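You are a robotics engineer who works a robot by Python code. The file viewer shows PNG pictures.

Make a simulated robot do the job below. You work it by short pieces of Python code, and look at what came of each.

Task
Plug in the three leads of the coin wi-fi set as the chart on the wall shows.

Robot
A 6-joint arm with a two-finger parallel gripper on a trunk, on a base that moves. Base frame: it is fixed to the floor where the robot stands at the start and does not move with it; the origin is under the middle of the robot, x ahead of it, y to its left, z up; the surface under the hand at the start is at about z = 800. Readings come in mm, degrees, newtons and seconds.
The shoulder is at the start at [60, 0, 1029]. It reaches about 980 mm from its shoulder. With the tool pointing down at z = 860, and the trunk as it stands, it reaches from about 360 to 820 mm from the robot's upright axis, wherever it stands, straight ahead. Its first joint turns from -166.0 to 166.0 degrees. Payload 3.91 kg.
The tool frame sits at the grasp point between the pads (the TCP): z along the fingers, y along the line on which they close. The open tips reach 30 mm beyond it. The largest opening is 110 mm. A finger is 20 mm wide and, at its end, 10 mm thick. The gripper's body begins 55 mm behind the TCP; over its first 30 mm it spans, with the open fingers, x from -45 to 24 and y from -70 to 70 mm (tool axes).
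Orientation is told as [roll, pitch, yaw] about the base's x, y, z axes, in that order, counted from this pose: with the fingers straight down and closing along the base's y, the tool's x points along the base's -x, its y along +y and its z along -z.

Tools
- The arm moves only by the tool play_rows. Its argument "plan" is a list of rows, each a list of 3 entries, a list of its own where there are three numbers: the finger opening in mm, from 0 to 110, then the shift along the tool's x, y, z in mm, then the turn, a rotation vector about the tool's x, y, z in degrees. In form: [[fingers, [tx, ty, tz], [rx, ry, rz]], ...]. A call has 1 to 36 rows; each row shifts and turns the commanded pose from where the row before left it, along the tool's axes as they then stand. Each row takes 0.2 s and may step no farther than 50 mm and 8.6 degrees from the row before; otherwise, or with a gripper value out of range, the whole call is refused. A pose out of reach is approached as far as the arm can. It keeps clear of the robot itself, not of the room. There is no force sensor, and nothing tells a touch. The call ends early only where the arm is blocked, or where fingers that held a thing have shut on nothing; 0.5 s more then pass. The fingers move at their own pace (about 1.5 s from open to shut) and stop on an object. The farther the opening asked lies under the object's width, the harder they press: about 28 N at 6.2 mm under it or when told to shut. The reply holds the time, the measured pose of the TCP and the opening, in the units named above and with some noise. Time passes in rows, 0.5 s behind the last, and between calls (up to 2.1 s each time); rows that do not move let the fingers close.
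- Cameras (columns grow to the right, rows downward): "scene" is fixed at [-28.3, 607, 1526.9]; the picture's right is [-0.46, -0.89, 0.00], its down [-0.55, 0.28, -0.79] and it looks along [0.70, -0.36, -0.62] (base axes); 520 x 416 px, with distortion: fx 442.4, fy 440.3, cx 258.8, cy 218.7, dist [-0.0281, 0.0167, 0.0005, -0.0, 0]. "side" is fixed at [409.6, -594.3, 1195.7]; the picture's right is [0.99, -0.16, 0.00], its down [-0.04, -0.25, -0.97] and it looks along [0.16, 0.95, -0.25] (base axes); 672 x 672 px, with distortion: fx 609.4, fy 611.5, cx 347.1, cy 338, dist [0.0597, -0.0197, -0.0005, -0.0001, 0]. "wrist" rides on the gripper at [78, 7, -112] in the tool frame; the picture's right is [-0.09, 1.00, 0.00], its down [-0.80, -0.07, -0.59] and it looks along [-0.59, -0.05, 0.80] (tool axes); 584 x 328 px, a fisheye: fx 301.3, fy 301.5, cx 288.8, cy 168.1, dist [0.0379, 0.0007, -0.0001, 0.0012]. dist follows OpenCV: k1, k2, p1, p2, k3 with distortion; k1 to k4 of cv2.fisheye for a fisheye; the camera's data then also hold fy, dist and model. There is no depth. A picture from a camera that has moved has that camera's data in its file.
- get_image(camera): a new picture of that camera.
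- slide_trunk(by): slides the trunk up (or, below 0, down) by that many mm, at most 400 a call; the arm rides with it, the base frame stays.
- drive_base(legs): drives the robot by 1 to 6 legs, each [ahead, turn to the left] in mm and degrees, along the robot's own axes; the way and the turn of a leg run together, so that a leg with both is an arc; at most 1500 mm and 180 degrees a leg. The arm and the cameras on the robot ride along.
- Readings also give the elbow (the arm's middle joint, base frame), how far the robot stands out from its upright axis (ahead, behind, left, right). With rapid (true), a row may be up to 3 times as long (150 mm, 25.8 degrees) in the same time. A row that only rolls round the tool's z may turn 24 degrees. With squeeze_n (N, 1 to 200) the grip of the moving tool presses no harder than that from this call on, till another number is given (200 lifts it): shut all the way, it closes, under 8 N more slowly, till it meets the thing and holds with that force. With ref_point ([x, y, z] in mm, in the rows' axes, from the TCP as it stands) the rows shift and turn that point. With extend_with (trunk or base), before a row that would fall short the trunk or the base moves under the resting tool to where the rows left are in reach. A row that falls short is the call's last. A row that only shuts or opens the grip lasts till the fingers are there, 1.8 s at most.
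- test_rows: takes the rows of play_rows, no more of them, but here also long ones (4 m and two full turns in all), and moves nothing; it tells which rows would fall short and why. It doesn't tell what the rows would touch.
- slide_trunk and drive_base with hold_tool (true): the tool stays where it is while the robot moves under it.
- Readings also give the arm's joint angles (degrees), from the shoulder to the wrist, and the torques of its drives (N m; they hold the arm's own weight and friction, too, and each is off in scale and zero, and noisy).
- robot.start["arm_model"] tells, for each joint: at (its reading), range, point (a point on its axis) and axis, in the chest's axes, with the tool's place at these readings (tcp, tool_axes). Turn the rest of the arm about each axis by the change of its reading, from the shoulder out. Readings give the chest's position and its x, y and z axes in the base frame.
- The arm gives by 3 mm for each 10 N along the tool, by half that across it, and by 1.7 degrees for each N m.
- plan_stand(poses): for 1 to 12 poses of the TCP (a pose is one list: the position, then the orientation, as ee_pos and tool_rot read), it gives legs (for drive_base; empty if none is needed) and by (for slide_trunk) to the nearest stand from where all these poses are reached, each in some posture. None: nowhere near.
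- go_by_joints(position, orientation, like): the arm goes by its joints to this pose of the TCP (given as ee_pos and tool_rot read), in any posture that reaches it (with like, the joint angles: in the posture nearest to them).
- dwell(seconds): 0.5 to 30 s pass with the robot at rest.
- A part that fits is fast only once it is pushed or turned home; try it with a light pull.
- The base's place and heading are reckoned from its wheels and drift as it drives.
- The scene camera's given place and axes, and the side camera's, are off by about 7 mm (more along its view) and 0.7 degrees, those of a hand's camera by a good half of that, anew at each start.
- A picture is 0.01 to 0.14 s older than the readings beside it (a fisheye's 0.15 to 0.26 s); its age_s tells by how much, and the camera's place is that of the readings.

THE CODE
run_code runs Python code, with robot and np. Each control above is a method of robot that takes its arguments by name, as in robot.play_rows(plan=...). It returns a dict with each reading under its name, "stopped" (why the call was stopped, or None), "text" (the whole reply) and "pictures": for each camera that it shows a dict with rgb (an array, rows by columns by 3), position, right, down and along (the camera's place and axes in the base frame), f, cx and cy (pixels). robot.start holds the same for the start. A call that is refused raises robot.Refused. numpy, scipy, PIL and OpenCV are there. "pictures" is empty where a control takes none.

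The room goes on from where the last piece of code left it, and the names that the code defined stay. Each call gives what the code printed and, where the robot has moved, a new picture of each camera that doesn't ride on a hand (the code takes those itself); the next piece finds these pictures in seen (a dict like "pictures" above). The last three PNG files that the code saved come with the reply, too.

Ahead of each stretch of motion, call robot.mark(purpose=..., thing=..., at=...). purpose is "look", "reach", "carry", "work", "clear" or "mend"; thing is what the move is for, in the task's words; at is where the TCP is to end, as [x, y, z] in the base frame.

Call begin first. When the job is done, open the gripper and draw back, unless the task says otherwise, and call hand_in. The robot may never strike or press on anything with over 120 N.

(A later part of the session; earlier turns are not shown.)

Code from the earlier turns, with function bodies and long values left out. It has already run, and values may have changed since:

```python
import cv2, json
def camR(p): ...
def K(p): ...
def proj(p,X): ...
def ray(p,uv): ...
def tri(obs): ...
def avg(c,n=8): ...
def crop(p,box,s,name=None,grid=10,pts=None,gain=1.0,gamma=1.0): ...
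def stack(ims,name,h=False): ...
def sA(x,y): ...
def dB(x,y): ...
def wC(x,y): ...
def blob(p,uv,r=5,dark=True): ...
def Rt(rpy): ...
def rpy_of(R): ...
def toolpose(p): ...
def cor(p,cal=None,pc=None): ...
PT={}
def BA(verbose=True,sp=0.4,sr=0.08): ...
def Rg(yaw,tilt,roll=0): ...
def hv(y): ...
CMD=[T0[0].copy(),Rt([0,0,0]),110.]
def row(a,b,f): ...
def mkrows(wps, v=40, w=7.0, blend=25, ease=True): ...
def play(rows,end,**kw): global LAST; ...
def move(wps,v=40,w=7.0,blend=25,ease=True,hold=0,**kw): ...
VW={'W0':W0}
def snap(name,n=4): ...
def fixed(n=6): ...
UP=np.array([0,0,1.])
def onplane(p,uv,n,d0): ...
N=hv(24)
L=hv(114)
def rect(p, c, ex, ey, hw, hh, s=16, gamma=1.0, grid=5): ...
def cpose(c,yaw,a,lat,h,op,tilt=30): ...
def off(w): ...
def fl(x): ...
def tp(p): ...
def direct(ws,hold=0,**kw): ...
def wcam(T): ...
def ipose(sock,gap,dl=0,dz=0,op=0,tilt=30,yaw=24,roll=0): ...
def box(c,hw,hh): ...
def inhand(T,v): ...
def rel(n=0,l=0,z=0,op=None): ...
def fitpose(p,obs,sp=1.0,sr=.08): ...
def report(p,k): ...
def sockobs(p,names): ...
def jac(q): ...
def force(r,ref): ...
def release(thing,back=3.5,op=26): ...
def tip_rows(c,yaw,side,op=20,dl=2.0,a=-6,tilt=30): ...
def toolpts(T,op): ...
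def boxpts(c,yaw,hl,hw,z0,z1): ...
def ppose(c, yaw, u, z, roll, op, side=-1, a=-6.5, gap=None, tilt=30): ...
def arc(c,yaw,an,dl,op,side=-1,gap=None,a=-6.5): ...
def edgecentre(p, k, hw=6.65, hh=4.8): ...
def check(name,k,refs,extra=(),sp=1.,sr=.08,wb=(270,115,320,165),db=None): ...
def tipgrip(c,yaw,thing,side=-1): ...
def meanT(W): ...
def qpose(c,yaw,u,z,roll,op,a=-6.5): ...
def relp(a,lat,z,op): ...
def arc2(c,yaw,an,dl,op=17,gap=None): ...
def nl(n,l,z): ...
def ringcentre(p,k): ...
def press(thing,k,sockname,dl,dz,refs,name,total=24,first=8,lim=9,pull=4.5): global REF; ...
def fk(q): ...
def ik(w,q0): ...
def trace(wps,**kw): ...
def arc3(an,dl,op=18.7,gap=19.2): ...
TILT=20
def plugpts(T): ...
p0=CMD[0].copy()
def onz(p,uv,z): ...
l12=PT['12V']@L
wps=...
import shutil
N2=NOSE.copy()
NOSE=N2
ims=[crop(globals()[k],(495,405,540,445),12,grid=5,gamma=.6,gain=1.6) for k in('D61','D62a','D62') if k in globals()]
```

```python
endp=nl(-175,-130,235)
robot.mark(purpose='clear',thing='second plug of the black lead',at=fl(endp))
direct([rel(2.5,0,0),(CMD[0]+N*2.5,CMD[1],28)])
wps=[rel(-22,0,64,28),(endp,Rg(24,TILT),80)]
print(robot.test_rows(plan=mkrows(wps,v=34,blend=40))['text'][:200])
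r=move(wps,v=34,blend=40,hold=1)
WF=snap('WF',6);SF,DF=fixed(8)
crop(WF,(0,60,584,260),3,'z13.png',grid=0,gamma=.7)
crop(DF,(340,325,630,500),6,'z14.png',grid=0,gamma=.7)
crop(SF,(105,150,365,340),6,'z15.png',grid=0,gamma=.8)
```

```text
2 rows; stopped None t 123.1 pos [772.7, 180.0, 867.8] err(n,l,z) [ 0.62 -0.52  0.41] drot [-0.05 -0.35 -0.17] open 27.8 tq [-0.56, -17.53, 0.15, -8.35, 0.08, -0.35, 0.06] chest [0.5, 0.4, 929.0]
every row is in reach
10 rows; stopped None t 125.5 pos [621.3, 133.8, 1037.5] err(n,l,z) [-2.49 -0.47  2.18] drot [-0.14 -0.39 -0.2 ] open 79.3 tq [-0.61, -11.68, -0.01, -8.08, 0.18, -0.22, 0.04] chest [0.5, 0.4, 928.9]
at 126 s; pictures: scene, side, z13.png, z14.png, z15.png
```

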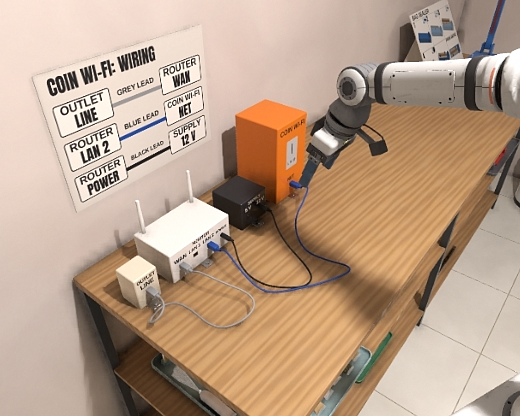

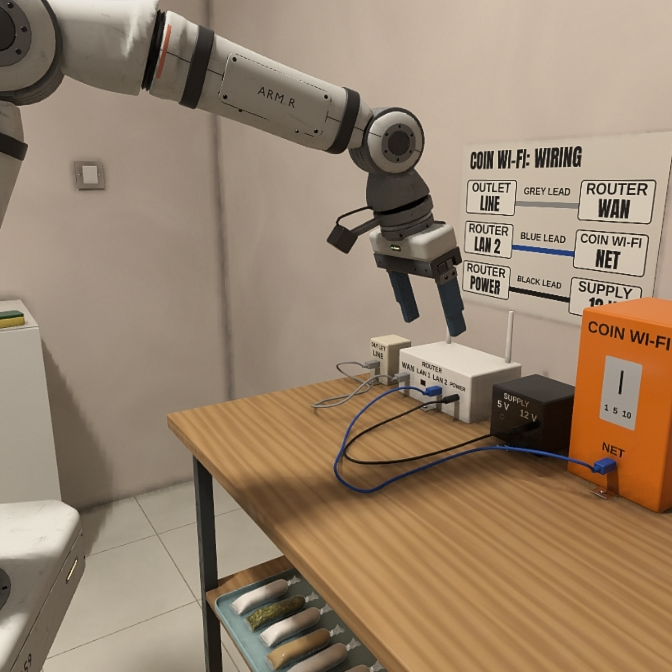

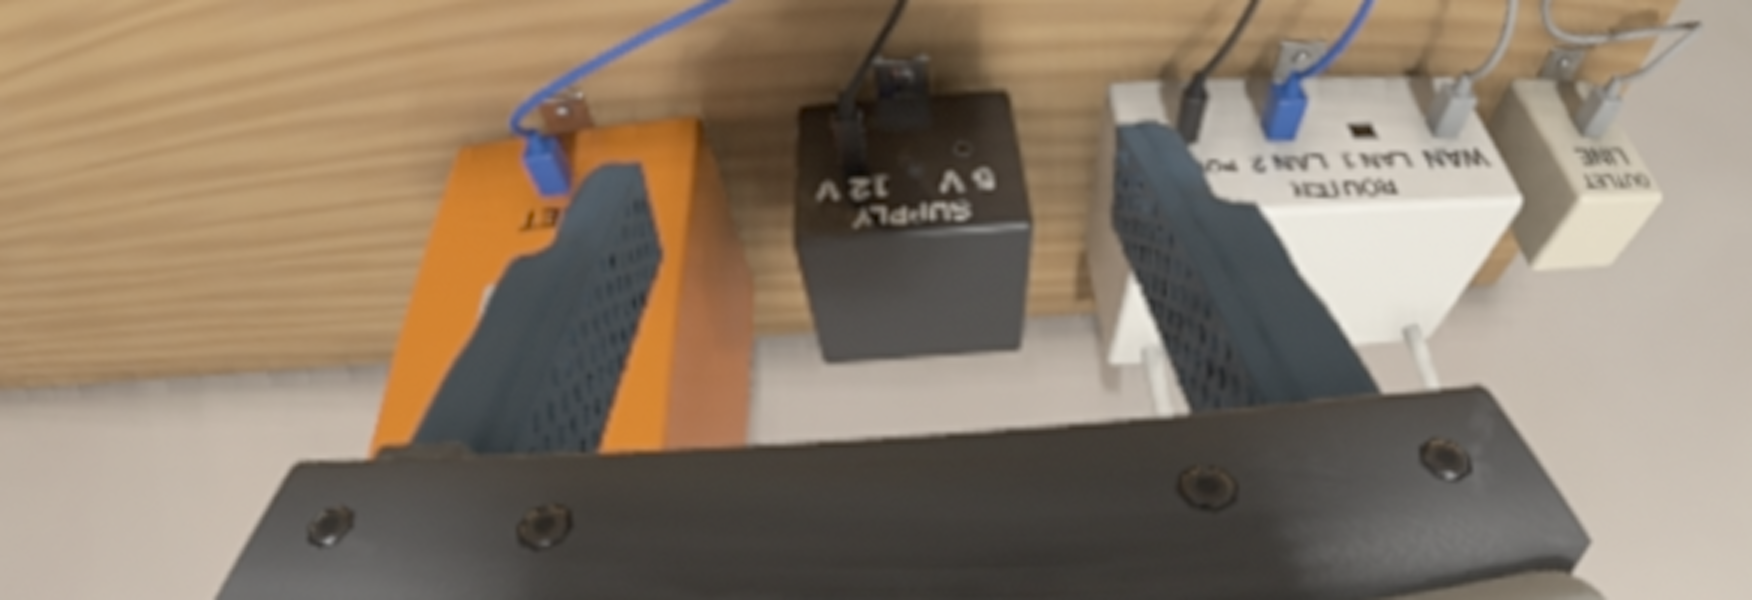

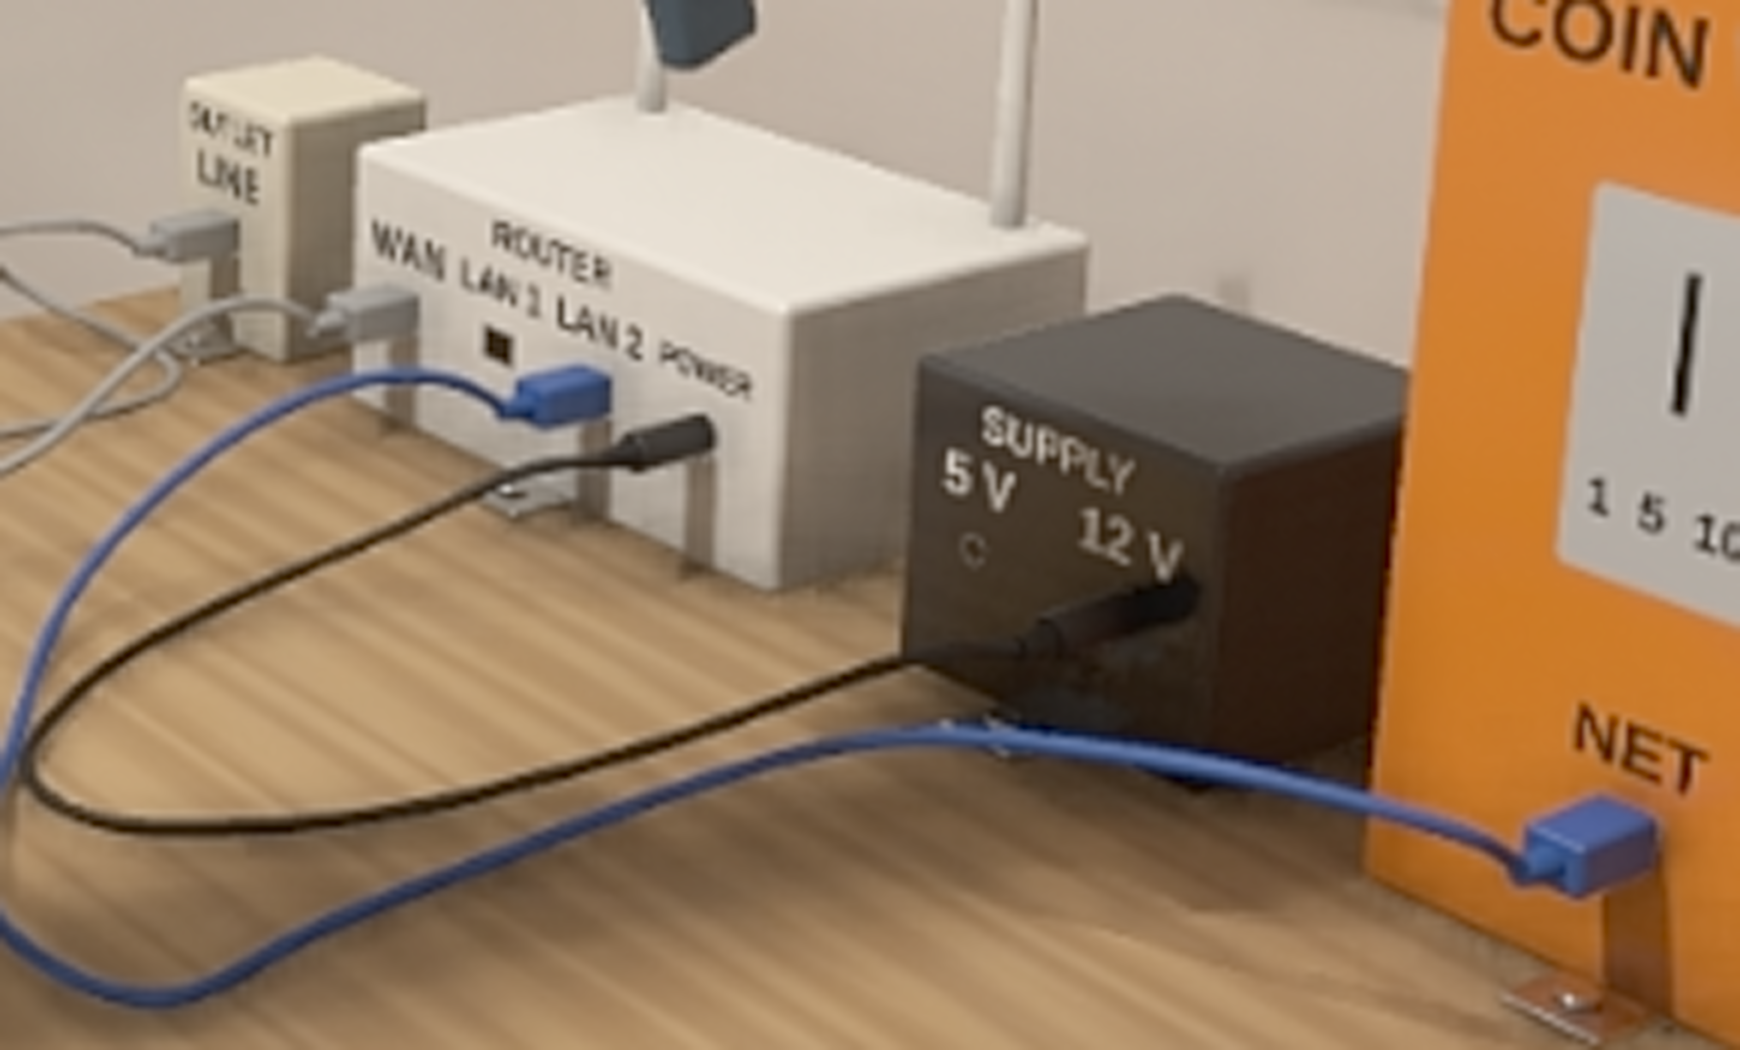

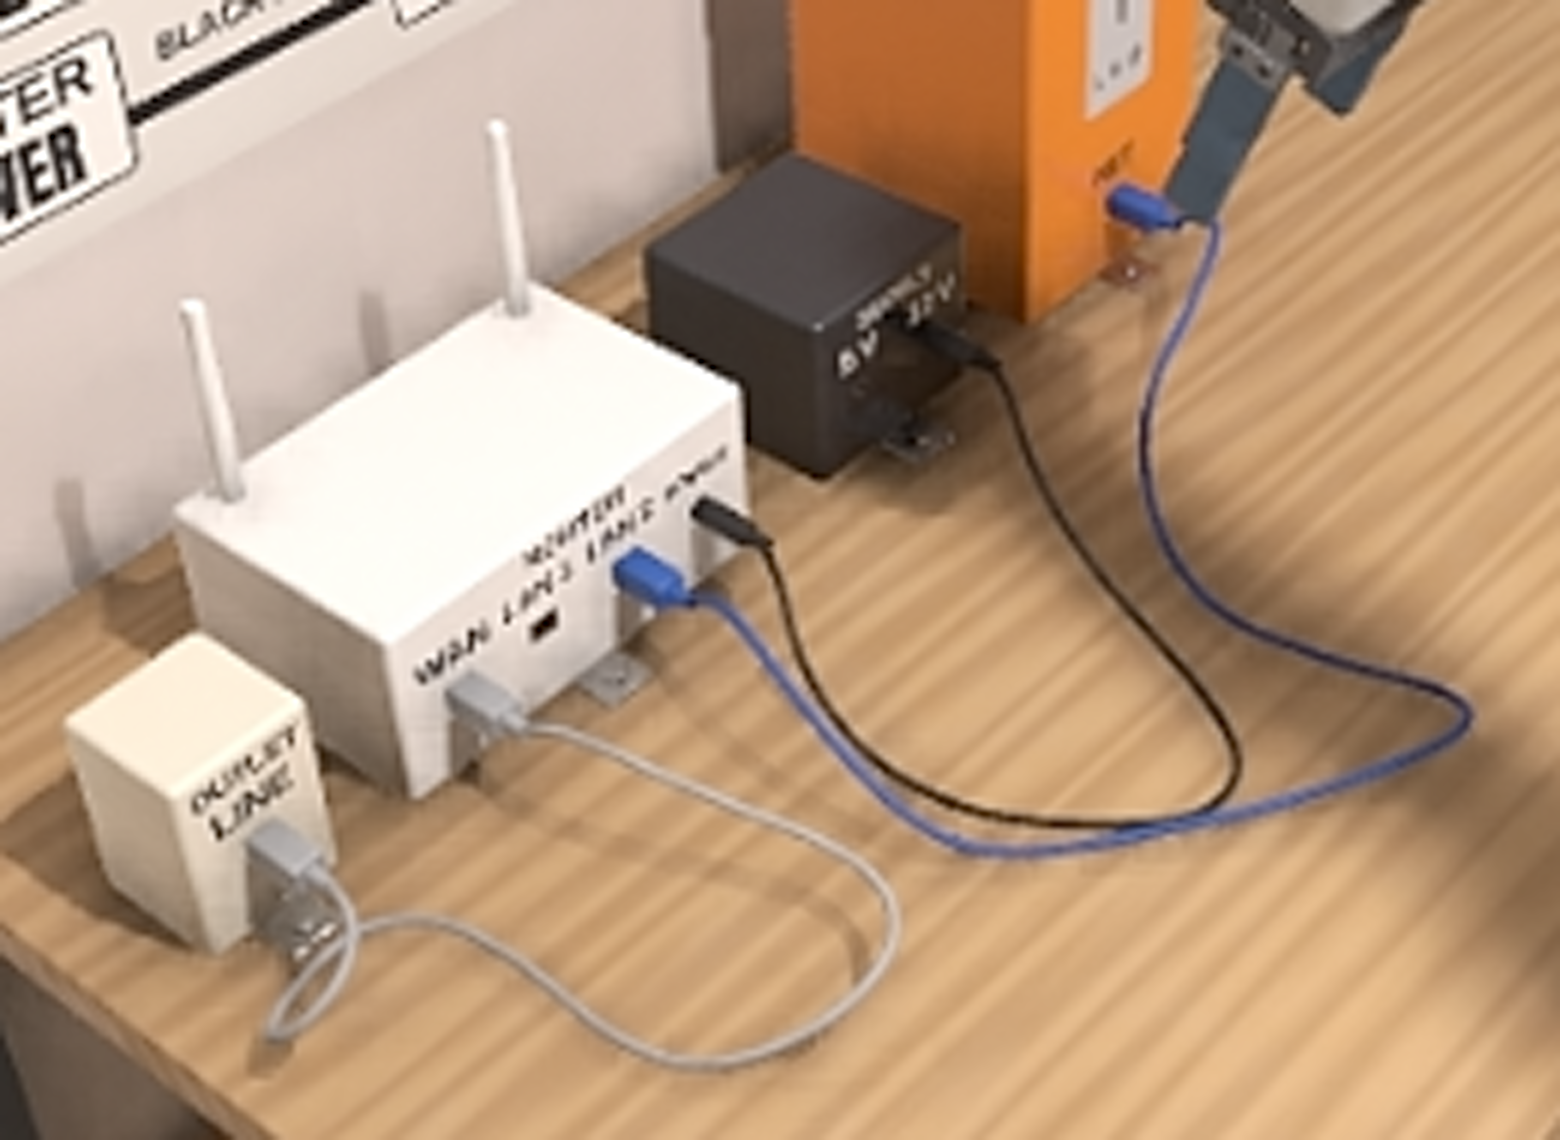

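```python
ims=[]
for k in('LINE','WAN','LAN2','POWER','12V','NET'):
    u=np.round(proj(cor(DF),PT[k])[0]).astype(int)
    ims.append(crop(DF,(u[0]-28,u[1]-14,u[0]+14,u[1]+18),13,grid=0,gamma=.6,gain=1.8 if k=='12V' else 1,pts=proj(cor(DF),[PT[k],PT[k]-N*25])))
stack([stack(ims[:3],None,True),stack(ims[3:],None,True)],'z16.png')
s0=robot.start['pictures']['scene']['rgb'];stack([cv2.resize(np.array(s0),None,fx=1.6,fy=1.6),cv2.resize(np.array(SF['rgb']).astype(np.uint8),None,fx=1.6,fy=1.6)],'z17.png',True)
```

```text
at 126 s; pictures: z16.png, z17.png
```

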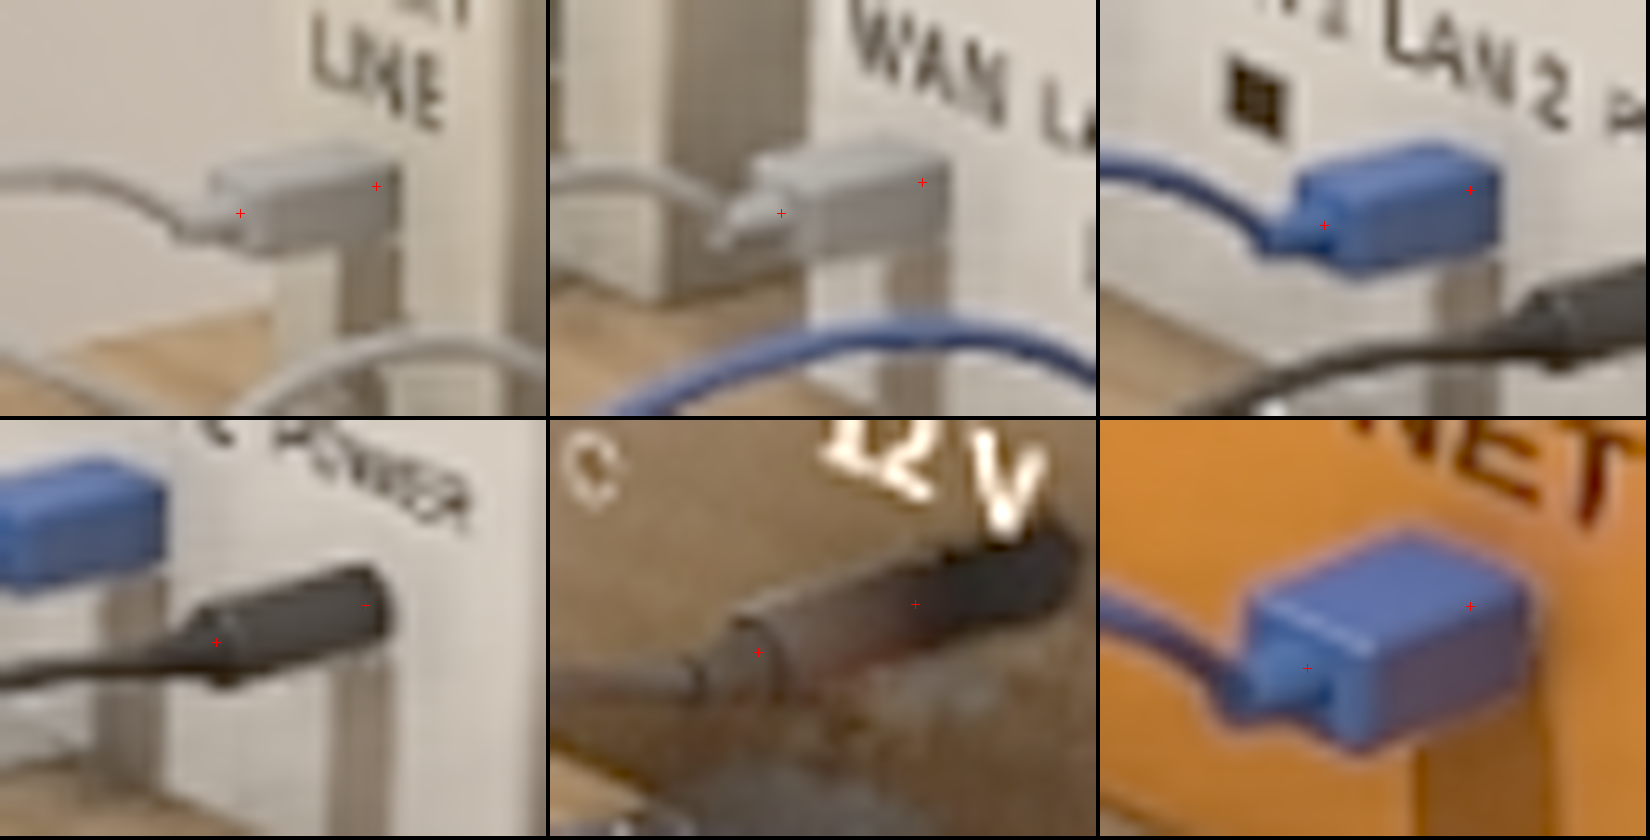

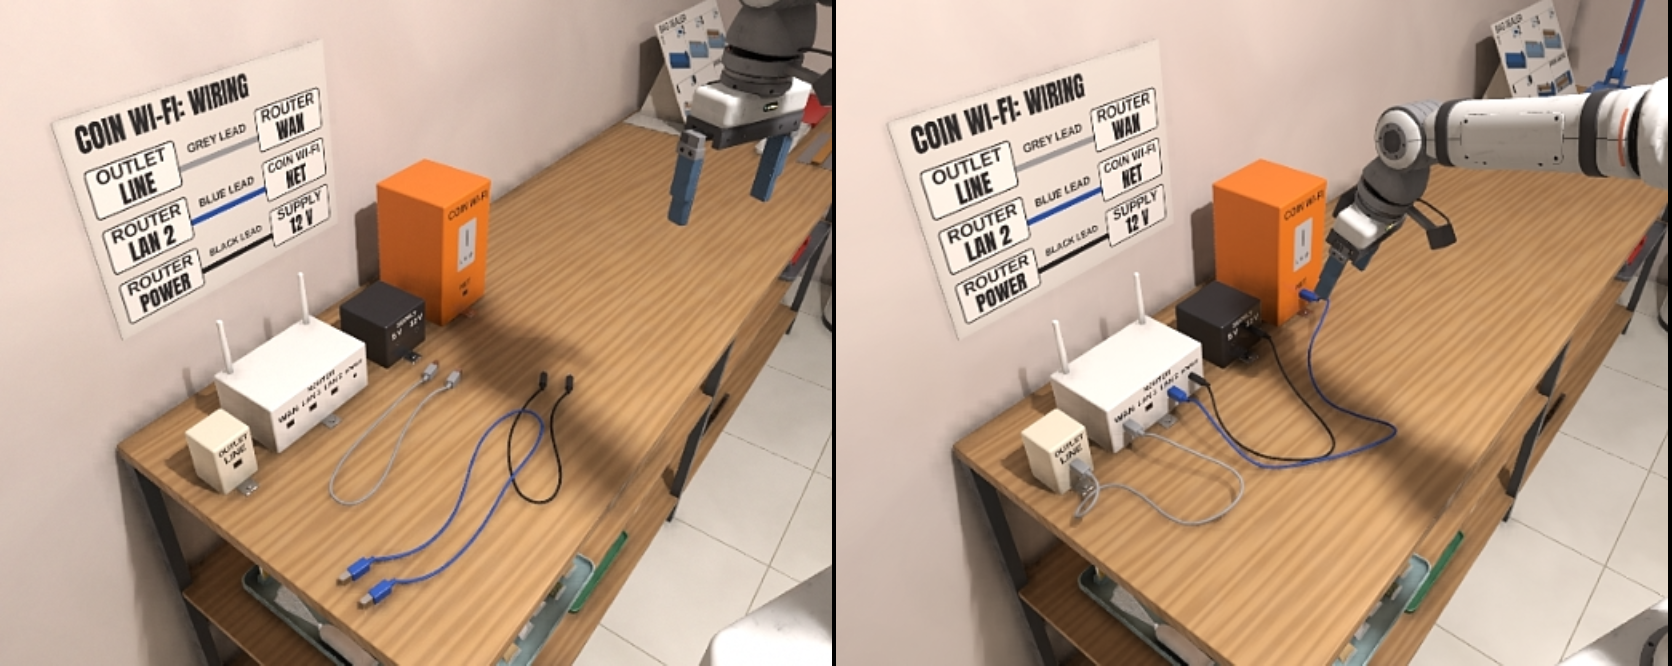

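Request:
hand_in()

```text
Handed in.
```

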